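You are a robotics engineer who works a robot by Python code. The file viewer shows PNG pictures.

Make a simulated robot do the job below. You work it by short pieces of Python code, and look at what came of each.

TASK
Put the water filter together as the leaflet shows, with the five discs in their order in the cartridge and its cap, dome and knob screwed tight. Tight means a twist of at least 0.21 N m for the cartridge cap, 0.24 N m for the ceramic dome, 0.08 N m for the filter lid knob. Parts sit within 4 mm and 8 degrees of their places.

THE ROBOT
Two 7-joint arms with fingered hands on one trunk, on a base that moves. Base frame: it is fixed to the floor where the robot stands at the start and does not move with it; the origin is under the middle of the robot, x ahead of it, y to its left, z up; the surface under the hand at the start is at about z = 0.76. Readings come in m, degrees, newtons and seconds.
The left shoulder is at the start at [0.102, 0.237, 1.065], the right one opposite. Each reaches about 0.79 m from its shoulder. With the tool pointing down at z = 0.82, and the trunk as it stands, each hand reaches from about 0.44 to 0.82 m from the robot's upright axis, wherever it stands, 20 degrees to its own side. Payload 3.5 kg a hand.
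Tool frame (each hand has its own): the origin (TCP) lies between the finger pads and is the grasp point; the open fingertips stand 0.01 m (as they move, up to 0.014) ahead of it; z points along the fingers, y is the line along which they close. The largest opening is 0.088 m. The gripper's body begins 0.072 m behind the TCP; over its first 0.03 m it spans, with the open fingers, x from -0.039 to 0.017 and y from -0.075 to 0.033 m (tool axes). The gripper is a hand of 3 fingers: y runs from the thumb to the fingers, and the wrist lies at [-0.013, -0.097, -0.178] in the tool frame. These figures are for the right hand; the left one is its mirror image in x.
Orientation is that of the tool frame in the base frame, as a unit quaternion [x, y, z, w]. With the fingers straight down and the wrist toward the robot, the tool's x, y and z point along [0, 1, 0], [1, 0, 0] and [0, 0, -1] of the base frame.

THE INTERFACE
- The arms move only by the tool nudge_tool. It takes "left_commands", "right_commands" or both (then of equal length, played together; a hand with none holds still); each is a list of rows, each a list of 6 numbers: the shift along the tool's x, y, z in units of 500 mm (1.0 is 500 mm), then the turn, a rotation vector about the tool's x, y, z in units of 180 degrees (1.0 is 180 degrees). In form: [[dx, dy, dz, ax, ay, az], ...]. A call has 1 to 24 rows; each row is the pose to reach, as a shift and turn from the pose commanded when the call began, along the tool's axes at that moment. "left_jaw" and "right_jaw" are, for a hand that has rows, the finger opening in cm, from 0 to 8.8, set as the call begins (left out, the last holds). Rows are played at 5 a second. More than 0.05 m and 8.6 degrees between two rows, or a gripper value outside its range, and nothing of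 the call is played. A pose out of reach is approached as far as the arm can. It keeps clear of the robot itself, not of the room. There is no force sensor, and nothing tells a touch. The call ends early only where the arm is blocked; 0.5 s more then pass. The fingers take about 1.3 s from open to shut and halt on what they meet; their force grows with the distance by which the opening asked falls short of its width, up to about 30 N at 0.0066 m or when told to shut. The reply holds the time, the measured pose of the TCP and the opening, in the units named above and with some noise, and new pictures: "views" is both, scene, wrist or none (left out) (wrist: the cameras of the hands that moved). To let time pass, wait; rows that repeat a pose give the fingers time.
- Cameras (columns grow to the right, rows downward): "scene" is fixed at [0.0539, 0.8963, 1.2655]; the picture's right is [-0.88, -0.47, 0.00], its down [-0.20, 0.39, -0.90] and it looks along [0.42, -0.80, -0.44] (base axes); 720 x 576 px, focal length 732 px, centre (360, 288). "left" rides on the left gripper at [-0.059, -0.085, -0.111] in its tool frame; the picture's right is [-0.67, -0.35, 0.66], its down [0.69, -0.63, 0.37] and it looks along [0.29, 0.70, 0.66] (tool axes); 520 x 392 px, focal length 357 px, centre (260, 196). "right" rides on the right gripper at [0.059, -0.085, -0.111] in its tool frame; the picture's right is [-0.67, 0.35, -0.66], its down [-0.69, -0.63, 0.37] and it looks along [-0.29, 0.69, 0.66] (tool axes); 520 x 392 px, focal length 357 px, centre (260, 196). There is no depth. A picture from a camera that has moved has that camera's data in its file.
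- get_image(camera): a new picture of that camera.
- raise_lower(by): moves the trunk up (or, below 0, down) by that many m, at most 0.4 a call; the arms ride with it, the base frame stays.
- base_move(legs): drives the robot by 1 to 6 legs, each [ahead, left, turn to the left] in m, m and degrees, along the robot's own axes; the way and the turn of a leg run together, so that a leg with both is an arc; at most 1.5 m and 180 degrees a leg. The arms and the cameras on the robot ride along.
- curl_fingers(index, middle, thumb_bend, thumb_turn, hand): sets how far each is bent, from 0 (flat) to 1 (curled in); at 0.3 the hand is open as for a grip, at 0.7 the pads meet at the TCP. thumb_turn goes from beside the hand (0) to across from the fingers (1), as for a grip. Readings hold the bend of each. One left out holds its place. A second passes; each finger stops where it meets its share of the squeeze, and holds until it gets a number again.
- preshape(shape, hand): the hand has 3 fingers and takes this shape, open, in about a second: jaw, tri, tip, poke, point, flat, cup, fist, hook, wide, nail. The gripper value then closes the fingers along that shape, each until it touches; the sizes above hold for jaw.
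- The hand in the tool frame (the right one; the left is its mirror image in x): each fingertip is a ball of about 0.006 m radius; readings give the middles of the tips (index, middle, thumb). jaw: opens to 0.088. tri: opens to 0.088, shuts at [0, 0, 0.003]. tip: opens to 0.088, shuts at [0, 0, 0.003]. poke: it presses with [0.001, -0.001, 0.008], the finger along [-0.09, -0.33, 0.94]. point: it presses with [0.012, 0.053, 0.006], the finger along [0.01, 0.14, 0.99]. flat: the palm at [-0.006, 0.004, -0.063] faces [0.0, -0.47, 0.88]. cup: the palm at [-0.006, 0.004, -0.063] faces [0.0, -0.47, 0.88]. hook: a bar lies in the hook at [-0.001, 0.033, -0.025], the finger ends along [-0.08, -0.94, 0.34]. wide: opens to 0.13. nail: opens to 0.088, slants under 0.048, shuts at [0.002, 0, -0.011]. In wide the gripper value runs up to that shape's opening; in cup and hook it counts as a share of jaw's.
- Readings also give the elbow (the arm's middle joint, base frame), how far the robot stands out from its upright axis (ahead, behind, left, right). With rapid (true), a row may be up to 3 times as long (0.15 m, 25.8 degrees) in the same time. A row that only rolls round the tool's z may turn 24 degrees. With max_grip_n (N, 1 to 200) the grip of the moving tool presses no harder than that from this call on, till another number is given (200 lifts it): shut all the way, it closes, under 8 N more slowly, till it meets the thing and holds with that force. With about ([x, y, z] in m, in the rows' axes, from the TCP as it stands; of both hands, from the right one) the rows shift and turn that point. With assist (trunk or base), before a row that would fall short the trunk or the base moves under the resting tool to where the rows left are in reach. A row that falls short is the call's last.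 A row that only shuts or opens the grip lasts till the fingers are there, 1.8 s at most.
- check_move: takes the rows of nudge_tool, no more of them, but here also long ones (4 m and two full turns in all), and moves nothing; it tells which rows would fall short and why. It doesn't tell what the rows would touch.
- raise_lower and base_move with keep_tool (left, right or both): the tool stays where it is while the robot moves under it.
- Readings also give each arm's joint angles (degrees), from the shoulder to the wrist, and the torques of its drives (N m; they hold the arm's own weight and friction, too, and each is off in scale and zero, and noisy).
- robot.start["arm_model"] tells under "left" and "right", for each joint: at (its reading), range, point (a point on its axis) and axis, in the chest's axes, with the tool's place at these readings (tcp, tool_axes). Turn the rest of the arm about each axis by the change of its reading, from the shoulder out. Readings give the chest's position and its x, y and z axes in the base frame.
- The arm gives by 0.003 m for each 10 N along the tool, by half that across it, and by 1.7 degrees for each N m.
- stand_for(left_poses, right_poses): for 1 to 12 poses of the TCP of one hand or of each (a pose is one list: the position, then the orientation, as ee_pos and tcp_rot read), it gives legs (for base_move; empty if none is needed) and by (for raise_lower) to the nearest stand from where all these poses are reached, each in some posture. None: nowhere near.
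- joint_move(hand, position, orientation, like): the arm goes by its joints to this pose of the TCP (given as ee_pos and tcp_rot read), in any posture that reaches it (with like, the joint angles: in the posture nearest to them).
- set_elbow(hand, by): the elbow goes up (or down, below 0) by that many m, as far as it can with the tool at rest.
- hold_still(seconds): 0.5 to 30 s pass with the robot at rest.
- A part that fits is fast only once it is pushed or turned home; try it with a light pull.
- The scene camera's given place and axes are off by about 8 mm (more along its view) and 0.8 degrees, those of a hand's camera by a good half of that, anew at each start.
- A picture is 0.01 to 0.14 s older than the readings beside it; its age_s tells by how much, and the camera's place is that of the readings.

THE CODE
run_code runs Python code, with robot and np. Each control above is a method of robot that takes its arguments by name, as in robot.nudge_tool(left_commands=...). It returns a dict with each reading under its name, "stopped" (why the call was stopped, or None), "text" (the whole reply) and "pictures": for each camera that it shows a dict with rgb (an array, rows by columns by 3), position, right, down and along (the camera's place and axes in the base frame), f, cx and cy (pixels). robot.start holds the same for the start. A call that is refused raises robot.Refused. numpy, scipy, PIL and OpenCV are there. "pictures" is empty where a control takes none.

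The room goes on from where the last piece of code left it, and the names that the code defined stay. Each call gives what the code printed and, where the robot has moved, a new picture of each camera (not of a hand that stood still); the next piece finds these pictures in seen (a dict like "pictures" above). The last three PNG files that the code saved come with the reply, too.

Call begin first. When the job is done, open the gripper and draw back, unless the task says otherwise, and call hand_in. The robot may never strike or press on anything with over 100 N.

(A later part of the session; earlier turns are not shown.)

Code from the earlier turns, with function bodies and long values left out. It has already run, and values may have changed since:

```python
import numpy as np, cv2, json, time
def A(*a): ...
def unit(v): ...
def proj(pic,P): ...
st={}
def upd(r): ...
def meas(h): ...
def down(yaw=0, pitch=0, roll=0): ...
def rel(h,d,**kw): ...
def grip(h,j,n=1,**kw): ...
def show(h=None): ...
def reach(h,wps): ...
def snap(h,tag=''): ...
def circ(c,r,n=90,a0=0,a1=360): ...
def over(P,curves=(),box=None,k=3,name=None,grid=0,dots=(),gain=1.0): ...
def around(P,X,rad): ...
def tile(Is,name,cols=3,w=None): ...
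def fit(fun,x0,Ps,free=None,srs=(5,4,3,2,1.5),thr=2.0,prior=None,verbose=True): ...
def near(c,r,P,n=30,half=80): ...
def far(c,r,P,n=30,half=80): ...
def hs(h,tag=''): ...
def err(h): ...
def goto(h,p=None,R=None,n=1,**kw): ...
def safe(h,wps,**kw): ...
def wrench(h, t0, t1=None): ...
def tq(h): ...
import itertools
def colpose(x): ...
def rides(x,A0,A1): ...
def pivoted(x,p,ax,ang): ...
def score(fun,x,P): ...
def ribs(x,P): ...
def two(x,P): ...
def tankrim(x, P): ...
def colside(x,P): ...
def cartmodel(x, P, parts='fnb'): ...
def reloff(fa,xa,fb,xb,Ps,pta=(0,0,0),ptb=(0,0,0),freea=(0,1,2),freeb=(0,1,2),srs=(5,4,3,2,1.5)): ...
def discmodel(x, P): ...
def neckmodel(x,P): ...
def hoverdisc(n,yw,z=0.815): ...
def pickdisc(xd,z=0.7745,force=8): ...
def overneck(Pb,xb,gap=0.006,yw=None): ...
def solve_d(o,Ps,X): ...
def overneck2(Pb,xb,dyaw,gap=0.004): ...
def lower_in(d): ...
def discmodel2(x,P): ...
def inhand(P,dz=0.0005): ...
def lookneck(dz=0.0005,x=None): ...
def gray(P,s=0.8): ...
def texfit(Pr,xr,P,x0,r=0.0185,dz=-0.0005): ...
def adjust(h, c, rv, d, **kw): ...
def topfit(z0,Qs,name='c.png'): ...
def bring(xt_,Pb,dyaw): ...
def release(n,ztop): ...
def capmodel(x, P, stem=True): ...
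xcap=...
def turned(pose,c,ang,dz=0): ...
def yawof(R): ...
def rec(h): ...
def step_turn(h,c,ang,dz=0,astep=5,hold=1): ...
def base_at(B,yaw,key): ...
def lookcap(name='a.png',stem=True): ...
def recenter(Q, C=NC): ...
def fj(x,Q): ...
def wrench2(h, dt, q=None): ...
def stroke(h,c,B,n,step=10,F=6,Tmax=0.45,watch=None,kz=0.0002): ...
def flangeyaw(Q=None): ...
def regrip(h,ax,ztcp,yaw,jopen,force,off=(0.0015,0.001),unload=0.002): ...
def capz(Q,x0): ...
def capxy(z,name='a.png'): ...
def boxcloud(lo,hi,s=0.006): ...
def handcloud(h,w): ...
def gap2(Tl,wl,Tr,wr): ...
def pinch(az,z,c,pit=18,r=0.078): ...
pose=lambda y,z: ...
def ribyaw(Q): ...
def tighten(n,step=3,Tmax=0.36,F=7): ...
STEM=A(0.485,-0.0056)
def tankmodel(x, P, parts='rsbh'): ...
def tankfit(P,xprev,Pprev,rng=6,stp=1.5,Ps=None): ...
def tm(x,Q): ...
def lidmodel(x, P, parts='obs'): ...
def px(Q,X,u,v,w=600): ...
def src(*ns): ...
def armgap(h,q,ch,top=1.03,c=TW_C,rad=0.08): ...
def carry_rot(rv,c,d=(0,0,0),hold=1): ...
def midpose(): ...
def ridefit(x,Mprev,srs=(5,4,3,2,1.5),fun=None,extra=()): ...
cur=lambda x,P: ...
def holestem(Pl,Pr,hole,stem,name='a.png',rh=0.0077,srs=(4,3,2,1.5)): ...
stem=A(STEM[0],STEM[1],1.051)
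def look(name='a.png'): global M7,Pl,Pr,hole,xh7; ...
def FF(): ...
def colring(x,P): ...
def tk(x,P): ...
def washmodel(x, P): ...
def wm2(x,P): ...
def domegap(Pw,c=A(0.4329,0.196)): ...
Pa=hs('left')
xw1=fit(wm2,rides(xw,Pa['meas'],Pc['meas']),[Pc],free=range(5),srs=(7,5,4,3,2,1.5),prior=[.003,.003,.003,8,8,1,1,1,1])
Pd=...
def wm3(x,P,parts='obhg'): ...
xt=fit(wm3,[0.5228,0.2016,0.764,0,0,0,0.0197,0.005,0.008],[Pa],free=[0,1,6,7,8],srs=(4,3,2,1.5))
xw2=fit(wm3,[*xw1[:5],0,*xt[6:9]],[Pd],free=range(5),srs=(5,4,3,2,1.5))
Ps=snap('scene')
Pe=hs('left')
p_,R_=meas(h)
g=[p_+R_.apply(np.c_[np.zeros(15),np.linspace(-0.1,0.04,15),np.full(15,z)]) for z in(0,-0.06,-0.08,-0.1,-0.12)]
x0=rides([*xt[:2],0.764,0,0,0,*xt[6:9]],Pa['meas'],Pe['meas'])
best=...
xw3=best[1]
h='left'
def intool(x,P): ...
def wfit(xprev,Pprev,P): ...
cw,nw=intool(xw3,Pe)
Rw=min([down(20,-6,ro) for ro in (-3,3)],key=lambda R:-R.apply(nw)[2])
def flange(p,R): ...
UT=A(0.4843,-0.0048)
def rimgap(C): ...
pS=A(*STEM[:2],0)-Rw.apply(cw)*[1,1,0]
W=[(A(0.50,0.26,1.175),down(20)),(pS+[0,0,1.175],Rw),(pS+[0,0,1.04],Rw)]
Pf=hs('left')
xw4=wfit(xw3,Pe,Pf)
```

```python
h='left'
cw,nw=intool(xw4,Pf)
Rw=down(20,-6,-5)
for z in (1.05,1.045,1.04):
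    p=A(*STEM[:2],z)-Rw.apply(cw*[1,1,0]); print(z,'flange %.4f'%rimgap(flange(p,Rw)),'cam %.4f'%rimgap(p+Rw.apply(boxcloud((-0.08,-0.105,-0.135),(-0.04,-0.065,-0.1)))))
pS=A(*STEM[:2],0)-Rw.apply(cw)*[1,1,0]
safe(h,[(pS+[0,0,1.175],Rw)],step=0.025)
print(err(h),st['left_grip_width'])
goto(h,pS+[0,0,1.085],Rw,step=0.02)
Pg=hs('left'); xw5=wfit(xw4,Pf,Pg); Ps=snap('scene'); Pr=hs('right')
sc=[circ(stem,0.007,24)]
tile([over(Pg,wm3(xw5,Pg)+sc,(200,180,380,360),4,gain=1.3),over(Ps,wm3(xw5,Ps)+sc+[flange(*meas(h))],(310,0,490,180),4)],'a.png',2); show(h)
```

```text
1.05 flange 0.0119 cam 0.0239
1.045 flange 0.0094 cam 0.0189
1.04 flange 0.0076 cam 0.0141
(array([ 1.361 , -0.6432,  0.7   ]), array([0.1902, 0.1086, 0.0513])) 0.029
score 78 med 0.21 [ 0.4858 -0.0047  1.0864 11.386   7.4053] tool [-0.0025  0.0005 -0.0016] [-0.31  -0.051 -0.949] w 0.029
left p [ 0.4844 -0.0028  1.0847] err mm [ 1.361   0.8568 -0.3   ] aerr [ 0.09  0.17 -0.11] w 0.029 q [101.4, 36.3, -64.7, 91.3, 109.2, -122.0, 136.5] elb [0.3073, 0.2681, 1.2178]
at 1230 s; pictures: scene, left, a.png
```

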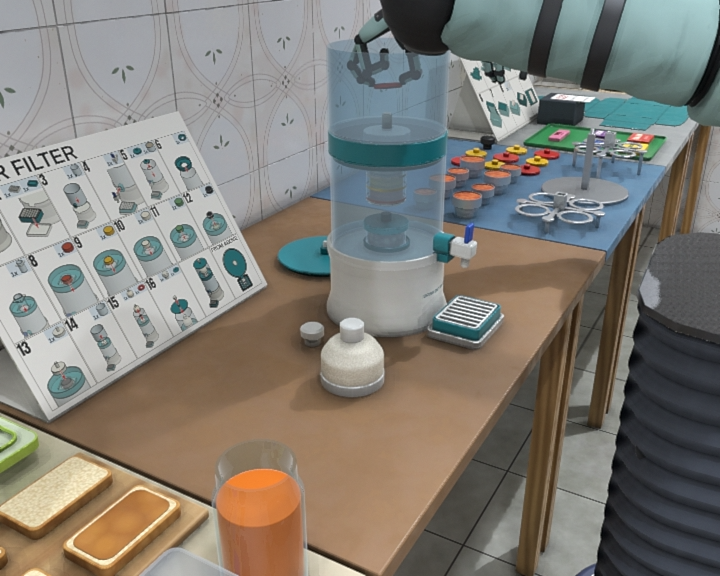

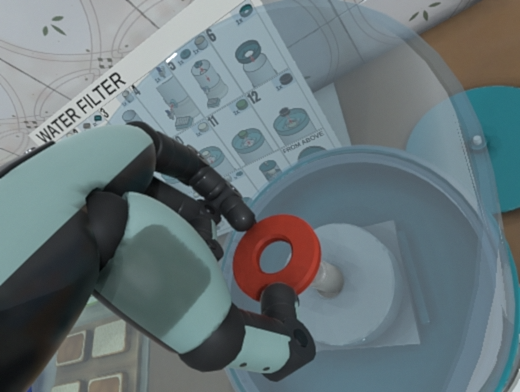

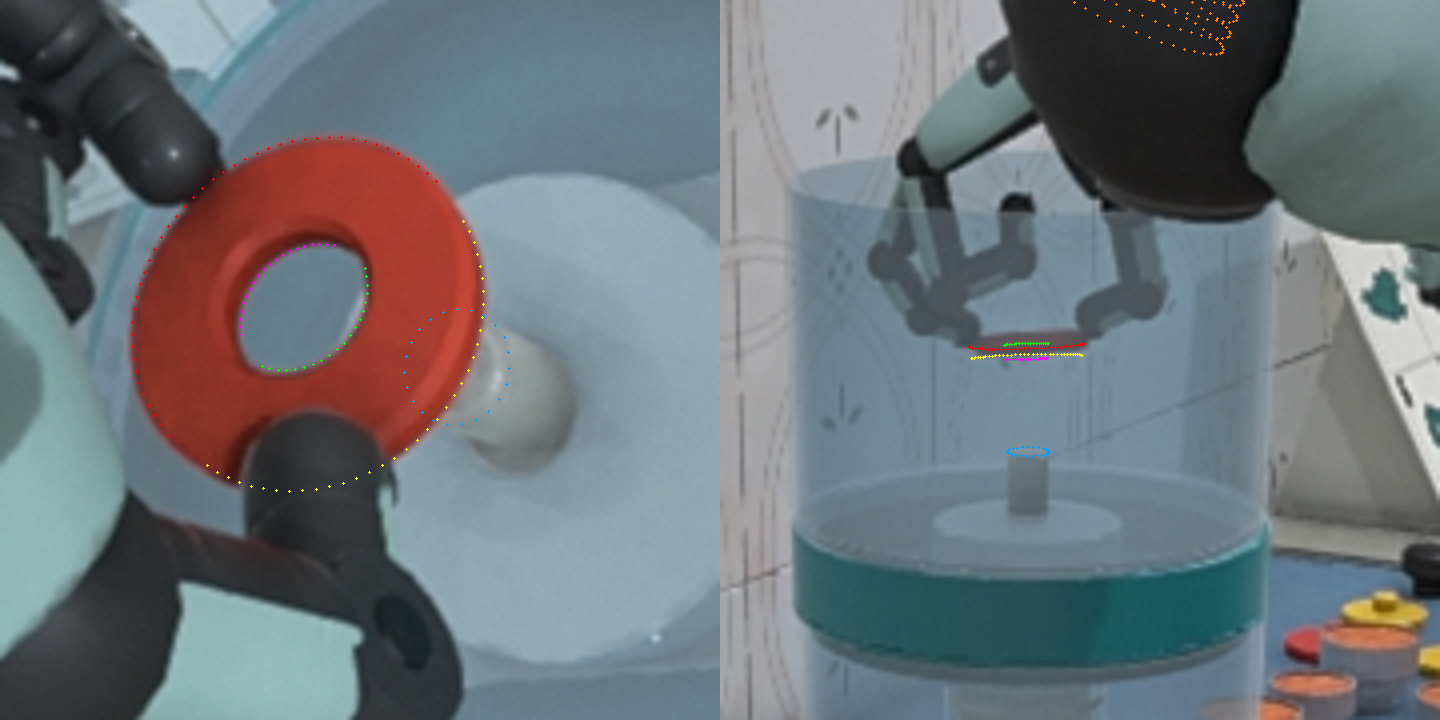

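```python
h='left'
def rescale(x,P,k):
    x=np.array(x,float); x[:3]=P['position']+(x[:3]-P['position'])*k; x[6:9]*=k; return x
xw5=rescale(xw5,Pg,0.0187/0.0192); cw,nw=intool(xw5,Pg); print(cw,nw)
def stemfit(P,stem,srs=(4,3,2,1.5),cap=True):
    e1=P['right'];e2=P['down']
    def fs(x,P):
        s=stem+x[0]*e1+x[1]*e2; cam=P['position']-s; a=np.arctan2(cam[1],cam[0]); out=[]
        for s_ in(-1,1):
            e=A(np.cos(a+s_*1.53),np.sin(a+s_*1.53),0)*0.007; out.append(np.linspace(s+e-[0,0,0.003],s+e-[0,0,0.018],10))
        if cap: out.append(circ(s-[0,0,0.0225],xcap[6]-0.0003,70))
        return out
    b=fit(fs,[0,0],[P],srs=srs,verbose=False,thr=1.0); return stem+b[0]*e1+b[1]*e2,fs(b,P)
def redmask(P):
    im=P['rgb'].astype(float); return im[...,0]-0.5*(im[...,1]+im[...,2])
def wscene(Ps,x):
    u0,v0,u1,v1=[int(t) for t in around(Ps,x[:3],0.03)]; m=redmask(Ps)[v0:v1,u0:u1]; m=np.clip(m-np.median(m)-6,0,None); m[m<0.25*m.max()]=0
    V,U=np.mgrid[v0:v1,u0:u1]; return A((U*m).sum(),(V*m).sum())/m.sum()
def wrel(name='a.png'):
    global xw5,Pg
    P=hs('left'); Ps=snap('scene'); xw5=wfit(xw5,Pg,P); Pg=P
    c,R=colpose(xw5); cm=c+R.apply([0,0,-0.0024])
    S1,cv1=stemfit(P,stem); S2,cv2=stemfit(Ps,stem)
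    uv=wscene(Ps,xw5); dv=uv-proj(Ps,cm); dist=(cm-Ps['position'])@Ps['along']; cm2=cm+(dv[0]*Ps['right']+dv[1]*Ps['down'])*dist/Ps['f']
    rows=[];rhs=[]
    for Q,H,S,w in((P,cm,S1,1),(Ps,cm2,S2,0.6)):
        v=unit(H-Q['position']); N=(np.eye(3)-np.outer(v,v))*w; rows.append(N); rhs.append(N@(H-S))
    d,res=np.linalg.lstsq(np.vstack(rows),np.concatenate(rhs),rcond=None)[:2]
    print('washer mid - stem top mm',(d*1000).round(1),'res',np.sqrt(res)*1000,'left only',((cm-S1)*1000).round(1),'stem shift',((S1-stem)*1000).round(1),((S2-stem)*1000).round(1))
    tile([over(P,wm3(xw5,P)+cv1+[circ(S1,0.007,24)],(200,180,380,360),4,gain=1.3),over(Ps,cv2,(342,60,432,150),8,dots=[uv])],name,2); return d
pS=A(*STEM[:2],0)-Rw.apply(cw)*[1,1,0]
goto(h,pS+[0,0,1.058],Rw,step=0.012)
d=wrel(); print('flange',rimgap(flange(*meas(h))))
```

```text
[-0.0039 -0.0017 -0.0044] [-0.3102 -0.0507 -0.9493]
score 79 med 0.18 [ 0.4864 -0.0061  1.0612 12.9972  8.1685] tool [-0.004  -0.0015 -0.0041] [-0.34  -0.047 -0.939] w 0.029
washer mid - stem top mm [ 1.9  0.3 12.7] res [4.1661] left only [1.4 1.2 8.8] stem shift [-0.3 -1.2 -0.9] [-0.1  0.4 -0.9]
flange 0.019030174753612586
at 1232 s; pictures: scene, left, a.png
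```

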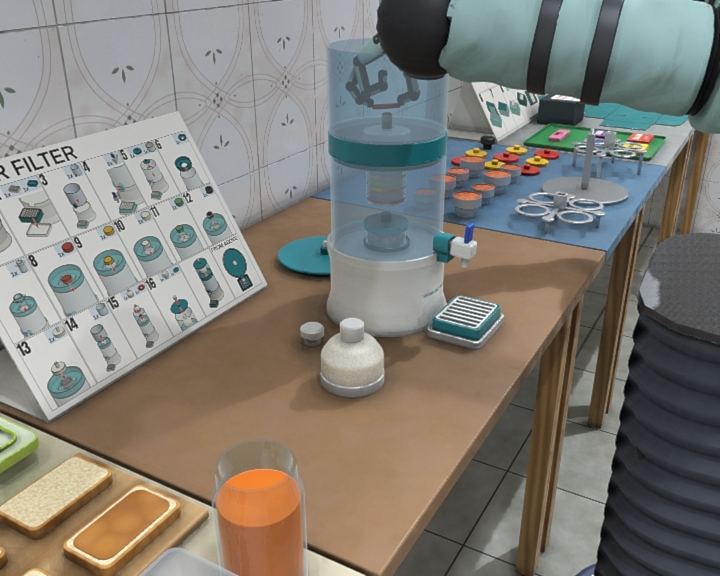

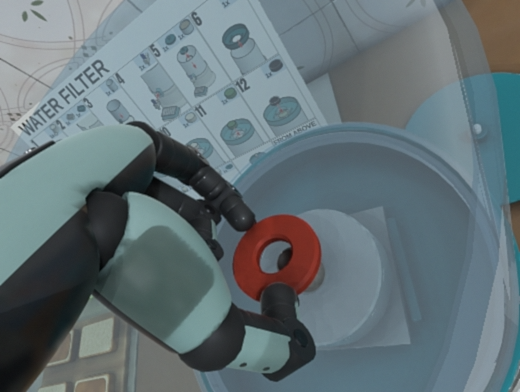

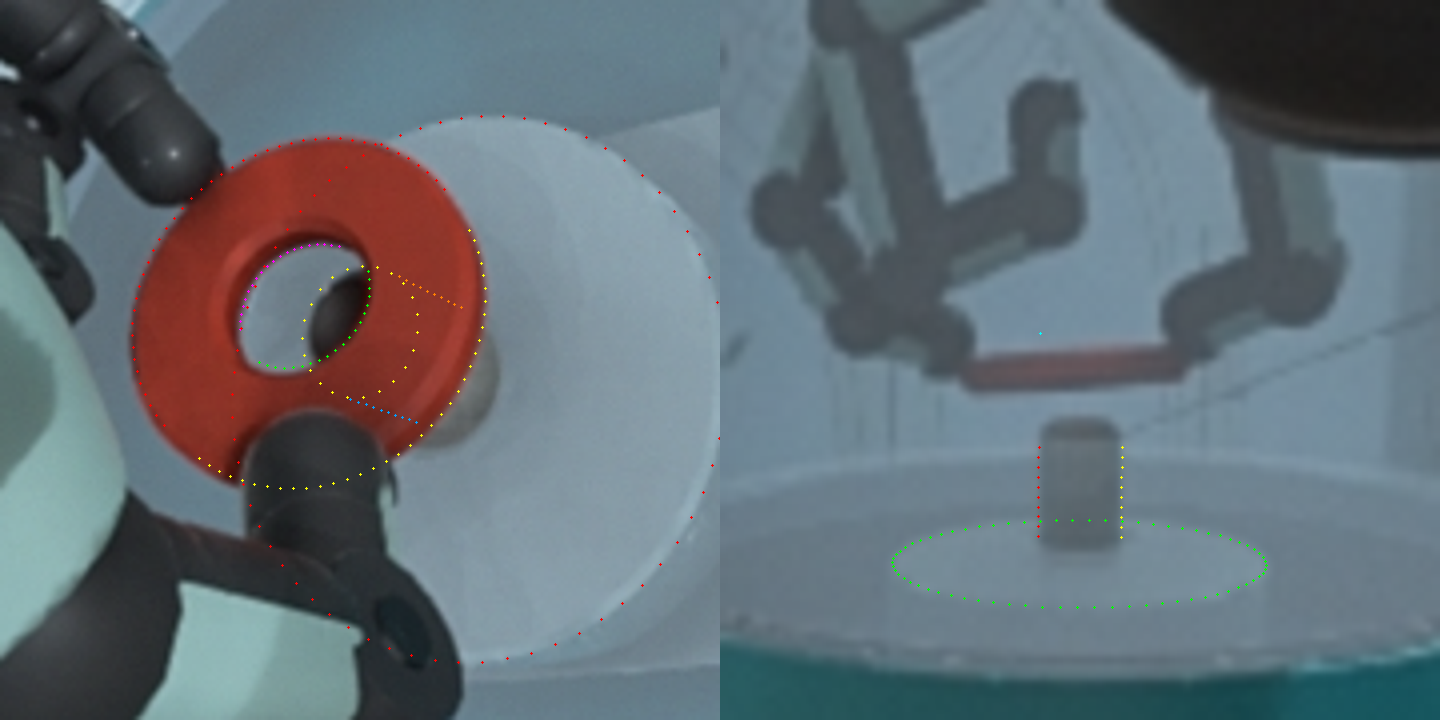

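```python
h='left'
def wscene(Ps,x):
    u,v=proj(Ps,A(x[:3])-[0,0,0.0024]); u0,u1,v0,v1=int(u-18),int(u+19),int(v-7),int(v+8)
    im=Ps['rgb'].astype(float)[v0:v1,u0:u1]; m=im[...,0]-im[...,1]; m=m-np.median(m); m=np.clip(m-0.5*m.max(),0,None)
    V,U=np.mgrid[v0:v1,u0:u1]; return A((U*m).sum(),(V*m).sum())/m.sum()
rel(h,(-0.0008,-0.0001,-0.003),hold=1,quiet=True)
rel(h,(0,0,-0.003),hold=2,quiet=True)
d=wrel('a.png')
```

```text
score 81 med 0.24 [ 0.4859 -0.005   1.0568 11.4139  8.4041] tool [-0.0044 -0.001  -0.0042] [-0.316 -0.034 -0.948] w 0.0291
washer mid - stem top mm [1.6 0.7 4.5] res [0.299] left only [1.6 0.9 4.1] stem shift [-1.   0.2 -0.6] [-0.1  0.5 -1. ]
at 1233 s; pictures: scene, left, a.png
```

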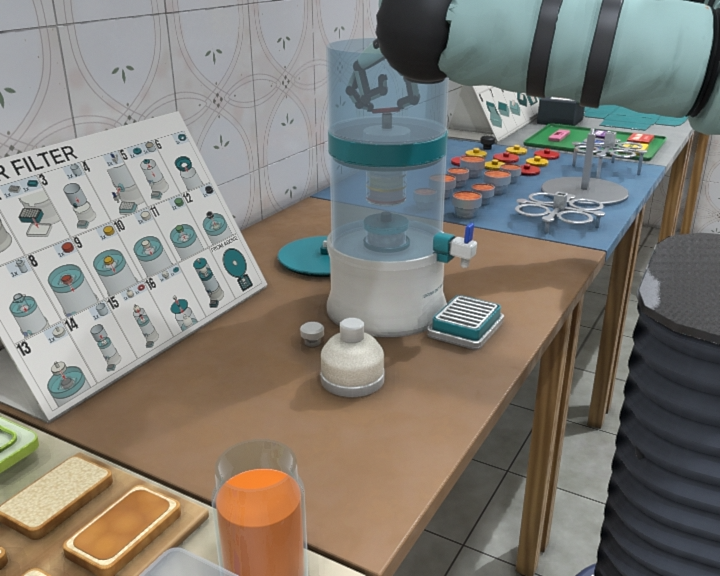

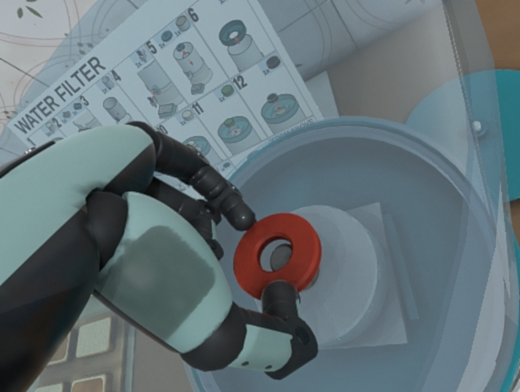

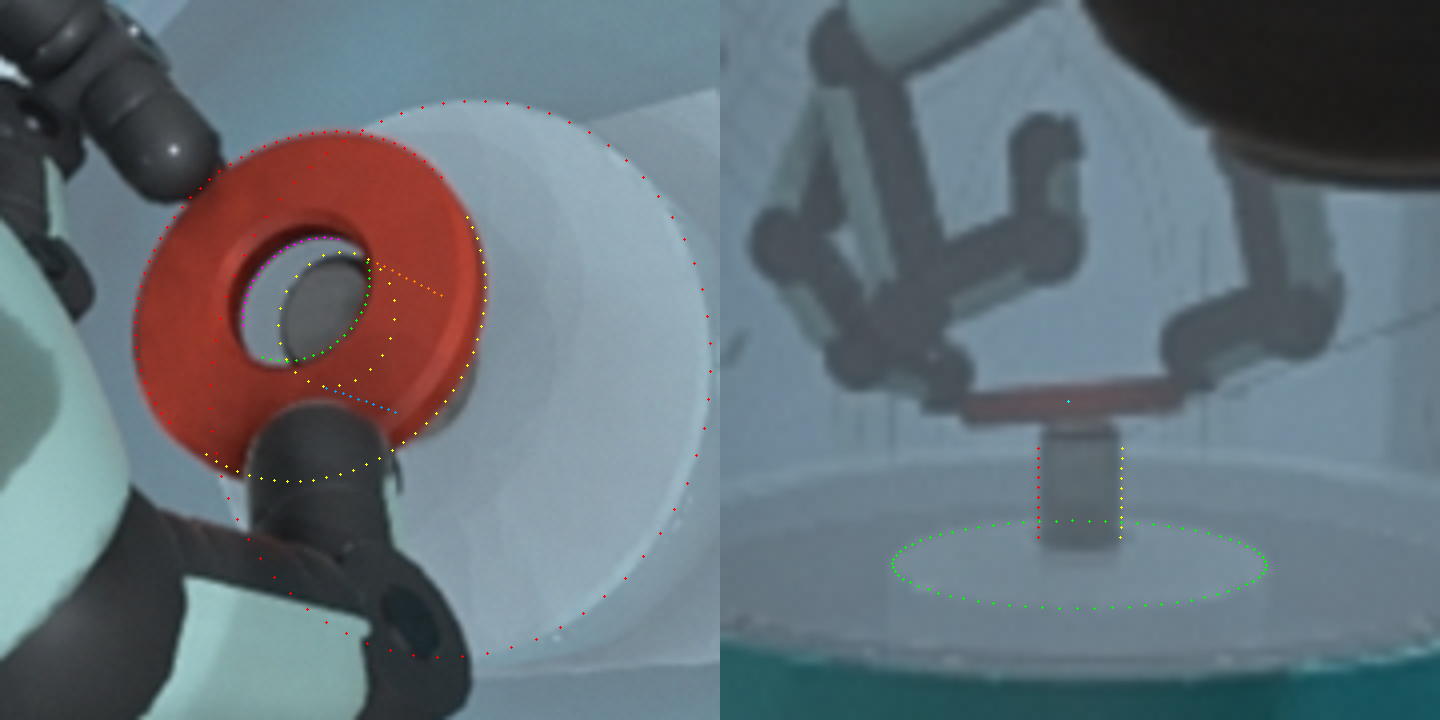

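```python
h='left'
rel(h,(-0.0016,-0.0007,0.0005),hold=3,quiet=True)
d=wrel('a.png'); print(st['left_fingertips'],err(h))
if np.hypot(d[0],d[1])<0.0009:
    rel(h,(0,0,-0.0025),hold=2,quiet=True); d=wrel('b.png'); print(st['left_fingertips'],err(h))
```

```text
score 78 med 0.24 [ 0.4848 -0.0048  1.0577 12.9916  9.3751] tool [-0.0045 -0.0005 -0.0037] [-0.346 -0.027 -0.938] w 0.0291
washer mid - stem top mm [-1.3 -0.8  5.6] res [0.5038] left only [-0.3  0.2  3.9] stem shift [-0.3  1.1  0.5] [-0.1  0.5 -0.9]
[[-0.0006, 0.0204, -0.0096], [0.0077, -0.0021, -0.0478], [-0.0018, -0.023, -0.0114]] (array([0.9462, 1.799 , 1.1   ]), array([ 0.0893,  0.1656, -0.1085]))
at 1234 s; pictures: scene, a.png
```

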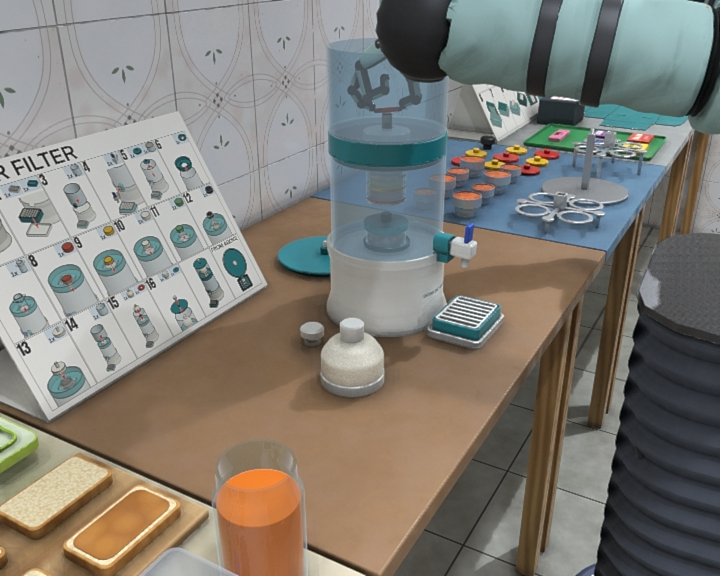

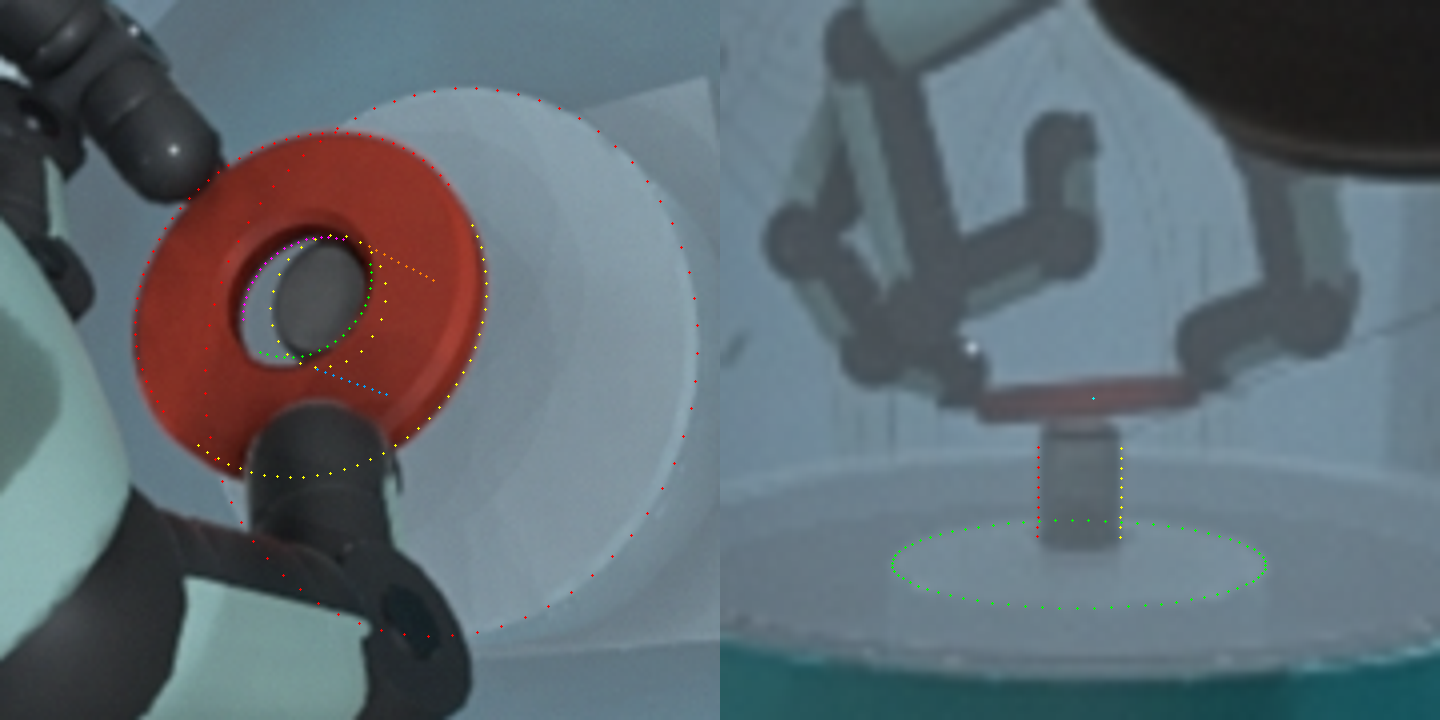

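```python
h='left'
rel(h,(0.0006,0.0003,-0.0015),hold=2,quiet=True); t0=tq(h)
d=wrel('a.png'); print(st['left_fingertips'],err(h))
if np.hypot(d[0],d[1])<0.0014:
    rel(h,(0,0,-0.002),hold=2,quiet=True); d=wrel('b.png'); print(st['left_fingertips'],err(h),wrench(h,t0)[:3].round(1))
```

```text
score 81 med 0.22 [ 0.4844 -0.0063  1.0544 12.9202  8.87  ] tool [-0.0043 -0.0003 -0.0034] [-0.342 -0.035 -0.939] w 0.0291
washer mid - stem top mm [ 0.1 -0.6  3.2] res [0.0247] left only [ 0.5 -0.   2.2] stem shift [-1.5 -0.1 -1.1] [-0.1  0.4 -0.9]
[[-0.0006, 0.0204, -0.0096], [0.0077, -0.0021, -0.0478], [-0.0018, -0.023, -0.0114]] (array([-0.2538, -0.101 , -0.3   ]), array([ 0.0893,  0.1656, -0.1085]))
score 81 med 0.26 [ 0.4856 -0.0067  1.0522 13.3608 10.1652] tool [-0.0044 -0.0001 -0.0033] [-0.356 -0.016 -0.934] w 0.0291
washer mid - stem top mm [ 0.7 -0.5  0.4] res [0.6111] left only [ 0.8 -0.2 -0.5] stem shift [-0.7 -0.4 -0.7] [-0.1  0.5 -1. ]
[[-0.0006, 0.0204, -0.0096], [0.0077, -0.0021, -0.0478], [-0.0018, -0.023, -0.0114]] (array([ 0.7462, -0.501 , -0.5   ]), array([ 0.0893,  0.1656, -0.1085])) [-0.6  0.5 -0.2]
at 1235 s; pictures: scene, left, a.png, b.png
```

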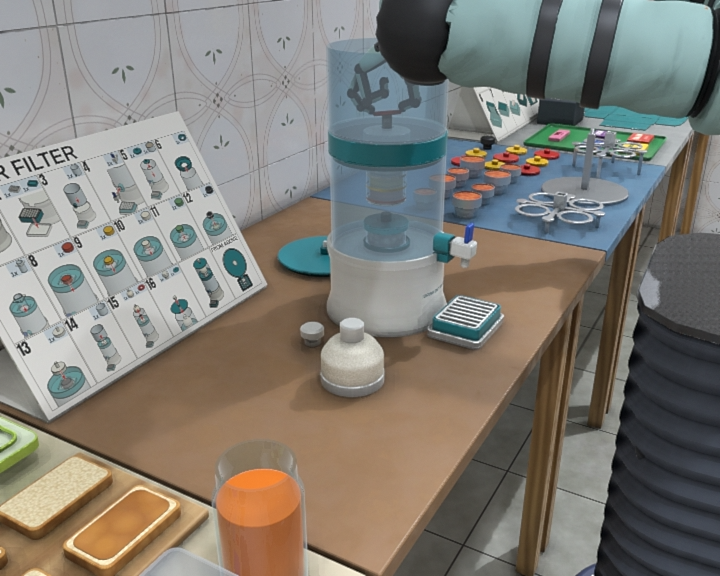

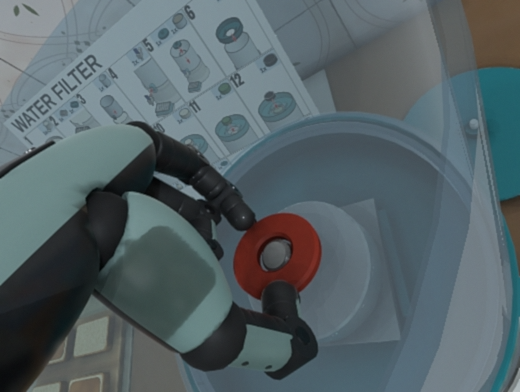

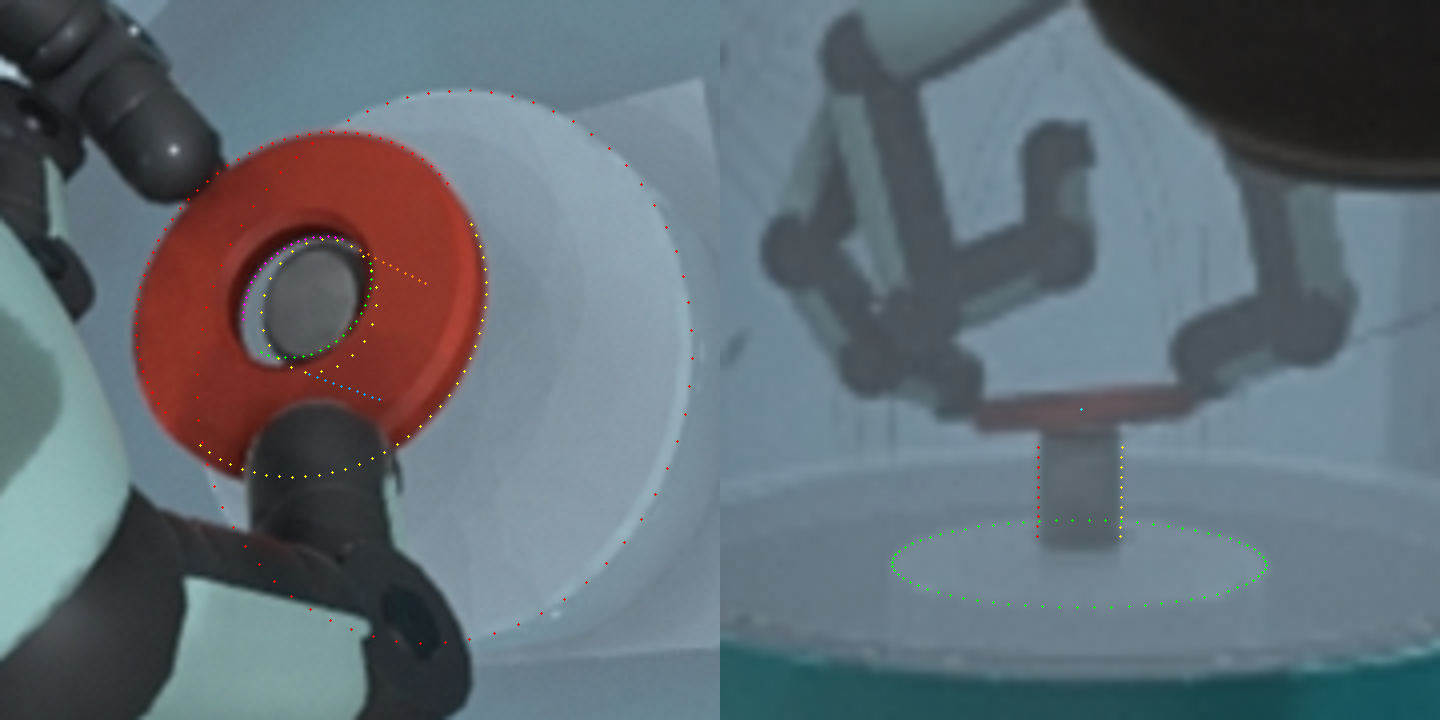

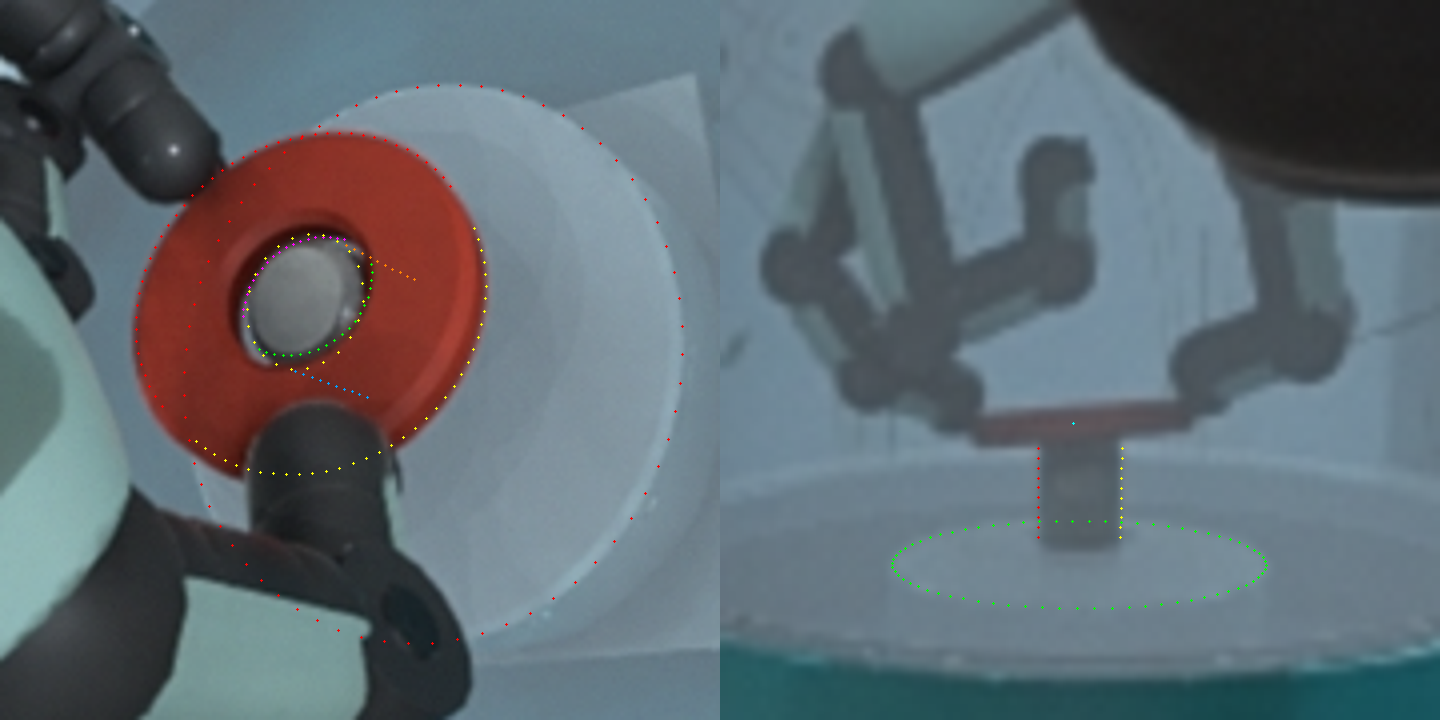

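```python
h='left'
for i in range(4):
    rel(h,(-0.0001,0.0001,-0.0021),hold=1,quiet=True); F=wrench(h,t0)[:3]
    print('%.4f'%meas(h)[0][2],F.round(1),st['left_fingertips'][0],st['left_fingertips'][2],'flange %.4f'%rimgap(flange(*meas(h))))
    if F[2]>2.5: break
d=wrel('a.png'); Ps=snap('scene'); over(Ps,[flange(*meas(h))],(310,0,490,180),5,name='b.png')
```

```text
1.0474 [0.2 1.4 0.7] [-0.0006, 0.0204, -0.0096] [-0.0018, -0.023, -0.0114] flange 0.0105
1.0467 [1.3 0.6 1.2] [-0.0006, 0.0204, -0.0096] [-0.0018, -0.023, -0.0114] flange 0.0096
1.0428 [-1.3  1.4  0.3] [-0.0006, 0.0204, -0.0096] [-0.0018, -0.023, -0.0114] flange 0.0092
1.0403 [ 1.5 -0.   1.2] [-0.0006, 0.0204, -0.0096] [-0.0018, -0.023, -0.0114] flange 0.0079
score 64 med 0.07 [ 0.4835 -0.0066  1.0477  3.9399  8.9877] tool [-0.0052 -0.0024 -0.0068] [-0.201  0.018 -0.979] w 0.0293
washer mid - stem top mm [ 0.1  1.  -7. ] res [0.3541] left only [-1.1 -0.3 -4.9] stem shift [-0.8 -0.5 -0.8] [-0.1  0.5 -1. ]
at 1237 s; pictures: scene, left, a.png, b.png
```

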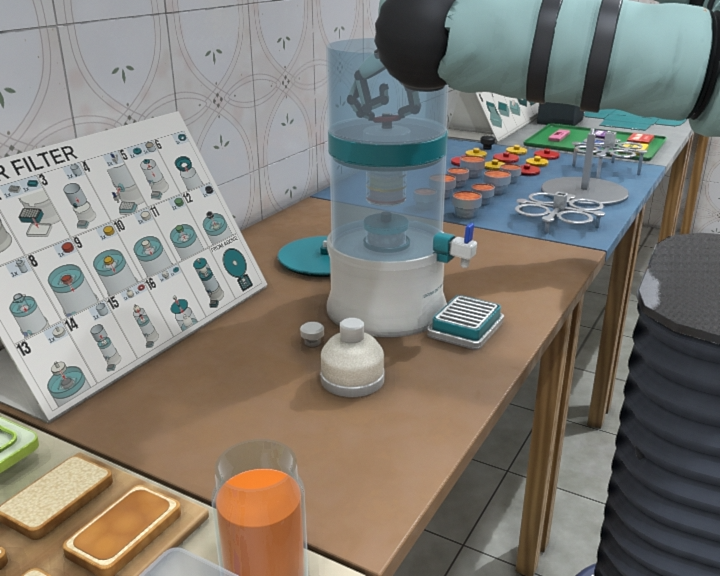

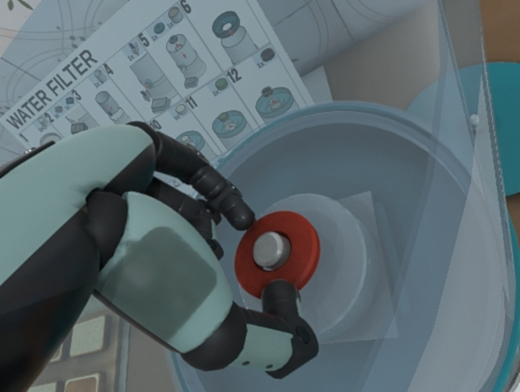

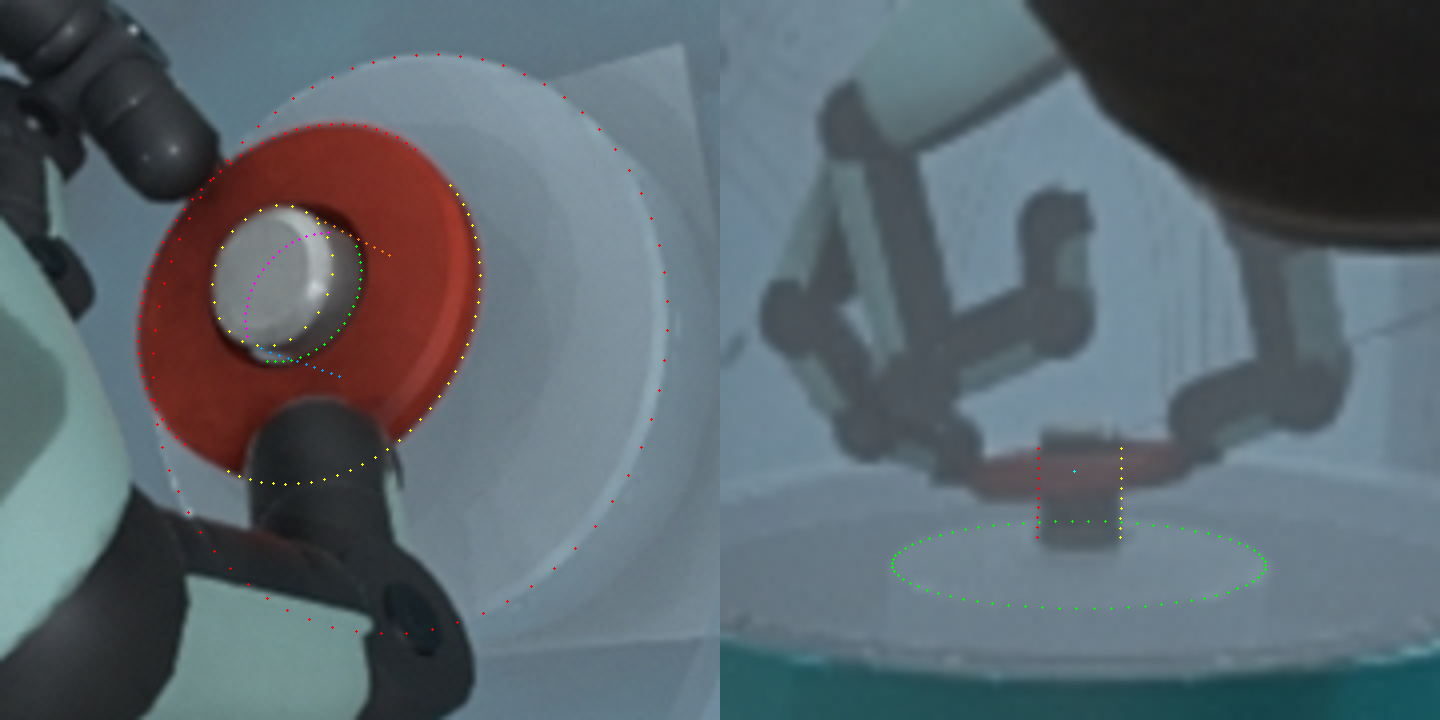

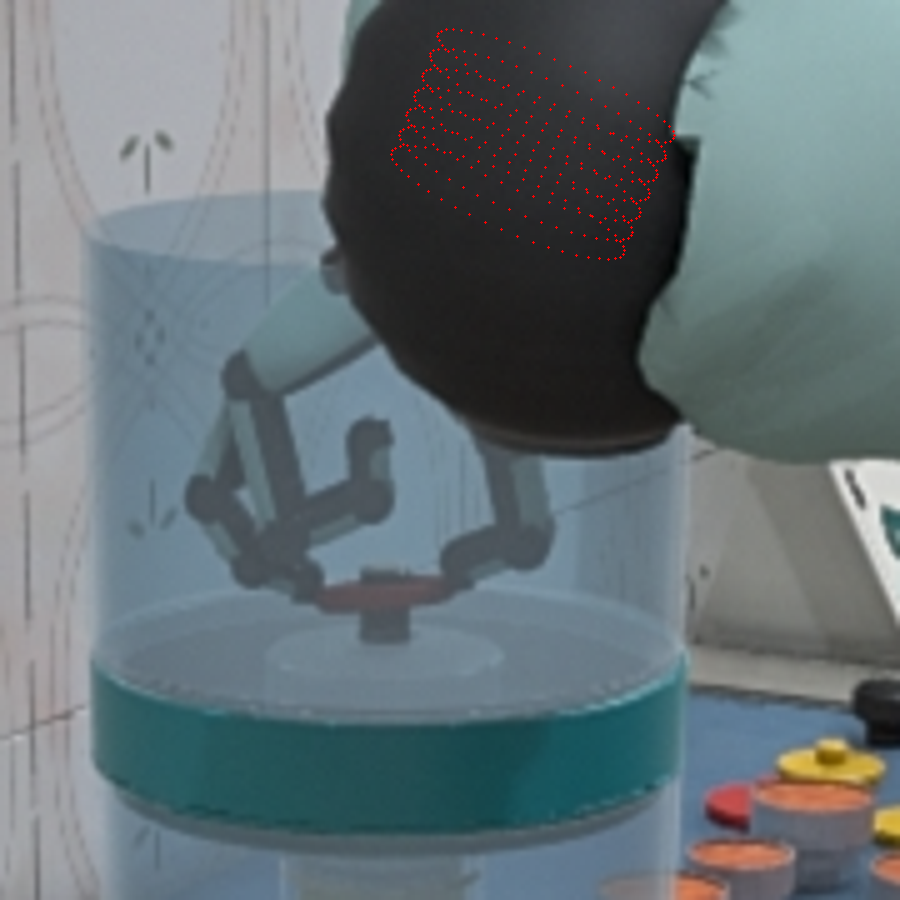

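```python
h='left'
rel(h,(0,0,-0.003),hold=1,quiet=True); print(meas(h)[0],wrench(h,t0)[:3].round(1),rimgap(flange(*meas(h))))
grip(h,4.6,3); print(st['left_grip_width'])
P1=hs('left'); Ps1=snap('scene')
rel(h,(0,0,0.03),step=0.01,hold=1,quiet=True)
P2=hs('left'); Ps2=snap('scene')
tile([over(P1,(),(200,180,380,360),4,gain=1.3),over(Ps1,(),(342,60,432,150),8),over(P2,(),(200,180,380,360),4,gain=1.3),over(Ps2,(),(342,60,432,150),8)],'a.png',2)
```

```text
[ 0.4828 -0.0028  1.0369] [-0.2  1.5  0.6] 0.00674026682414818
0.0476
at 1241 s; pictures: scene, left, a.png
```

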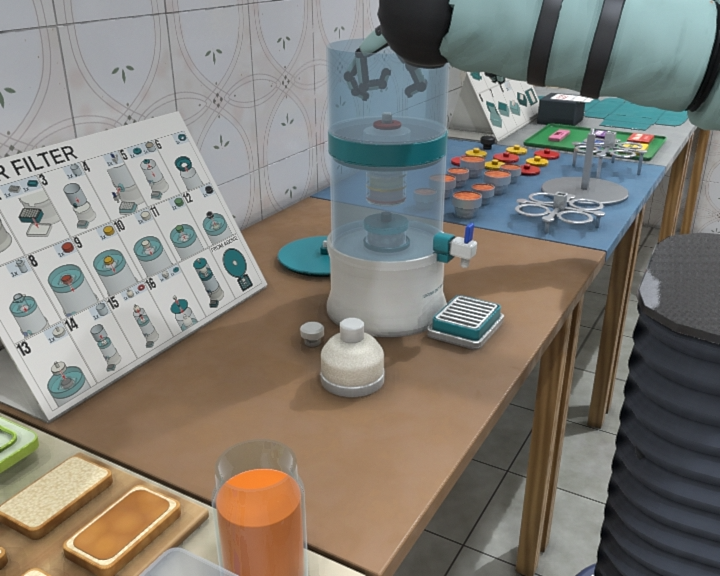

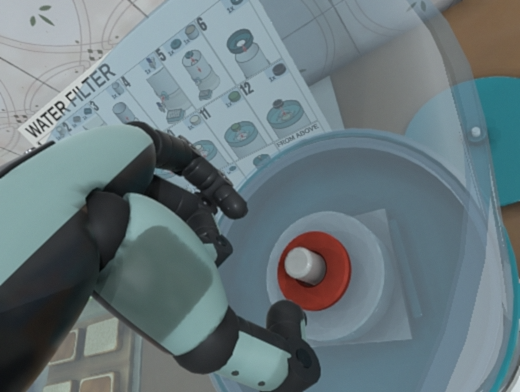

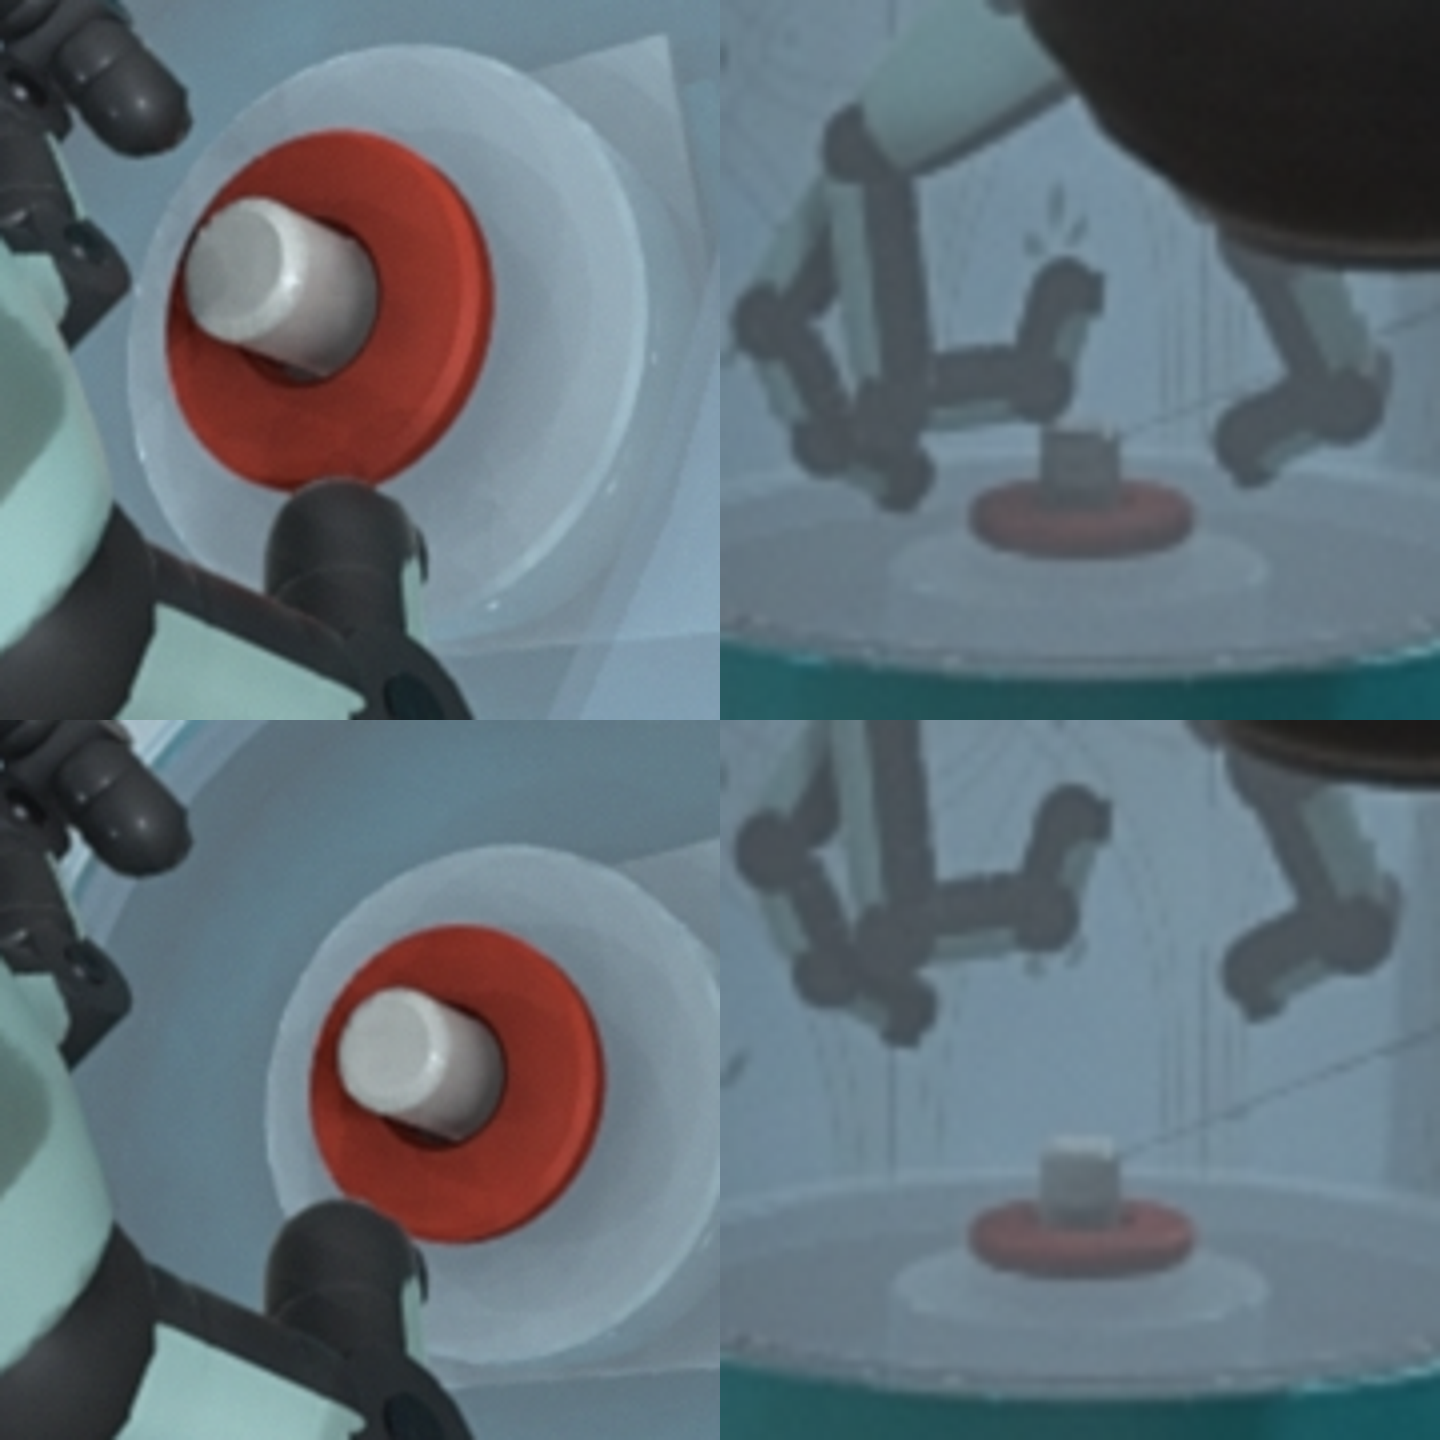

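```python
h='left'
grip(h,3.5,1)
safe(h,[(pS+[0,0,1.18],Rw),(A(0.47,0.20,1.18),down(-10)),(A(0.45,0.22,0.95),down(-30))])
upd(robot.preshape(shape='jaw',hand='left'))
grip(h,5.5,2,max_grip_n=25)
DC=A(0.4329,0.196)
goto(h,A(*DC,0.89),down(-30))
Pa=hs('left'); Ps=snap('scene')
prof=[(0.040,0.759),(0.040,0.770),(0.039,0.795),(0.0143,0.823),(0.0143,0.8396)]
cv=[circ((*DC,z),r,48) for r,z in prof]
tile([over(Pa,cv,(220,150,480,392),3),over(Ps,cv,(305,305,400,405),8)],'a.png',2)
src('turned','yawof','rec','step_turn','base_at','stroke')
```

```text
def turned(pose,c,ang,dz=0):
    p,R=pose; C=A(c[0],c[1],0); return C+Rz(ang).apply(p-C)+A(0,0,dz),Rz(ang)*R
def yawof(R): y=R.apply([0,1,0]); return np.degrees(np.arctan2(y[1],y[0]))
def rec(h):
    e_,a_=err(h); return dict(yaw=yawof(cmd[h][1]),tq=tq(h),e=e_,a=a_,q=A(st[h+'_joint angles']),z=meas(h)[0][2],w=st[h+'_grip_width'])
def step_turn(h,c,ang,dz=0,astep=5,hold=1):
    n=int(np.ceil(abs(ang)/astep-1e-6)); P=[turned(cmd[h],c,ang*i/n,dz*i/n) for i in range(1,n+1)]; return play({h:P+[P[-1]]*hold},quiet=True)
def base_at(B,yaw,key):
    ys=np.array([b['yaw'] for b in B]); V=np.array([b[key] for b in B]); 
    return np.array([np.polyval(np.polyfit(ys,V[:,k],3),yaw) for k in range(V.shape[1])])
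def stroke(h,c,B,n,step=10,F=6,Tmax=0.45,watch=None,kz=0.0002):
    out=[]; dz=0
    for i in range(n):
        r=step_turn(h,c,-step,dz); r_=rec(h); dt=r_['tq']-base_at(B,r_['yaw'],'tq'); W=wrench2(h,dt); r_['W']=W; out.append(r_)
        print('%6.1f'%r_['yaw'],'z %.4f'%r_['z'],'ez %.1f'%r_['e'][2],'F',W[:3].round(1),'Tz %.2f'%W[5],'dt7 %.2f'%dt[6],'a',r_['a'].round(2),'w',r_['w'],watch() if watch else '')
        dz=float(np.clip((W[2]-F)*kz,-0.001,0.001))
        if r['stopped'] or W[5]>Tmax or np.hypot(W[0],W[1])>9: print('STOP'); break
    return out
at 1251 s; pictures: scene, left, a.png
```

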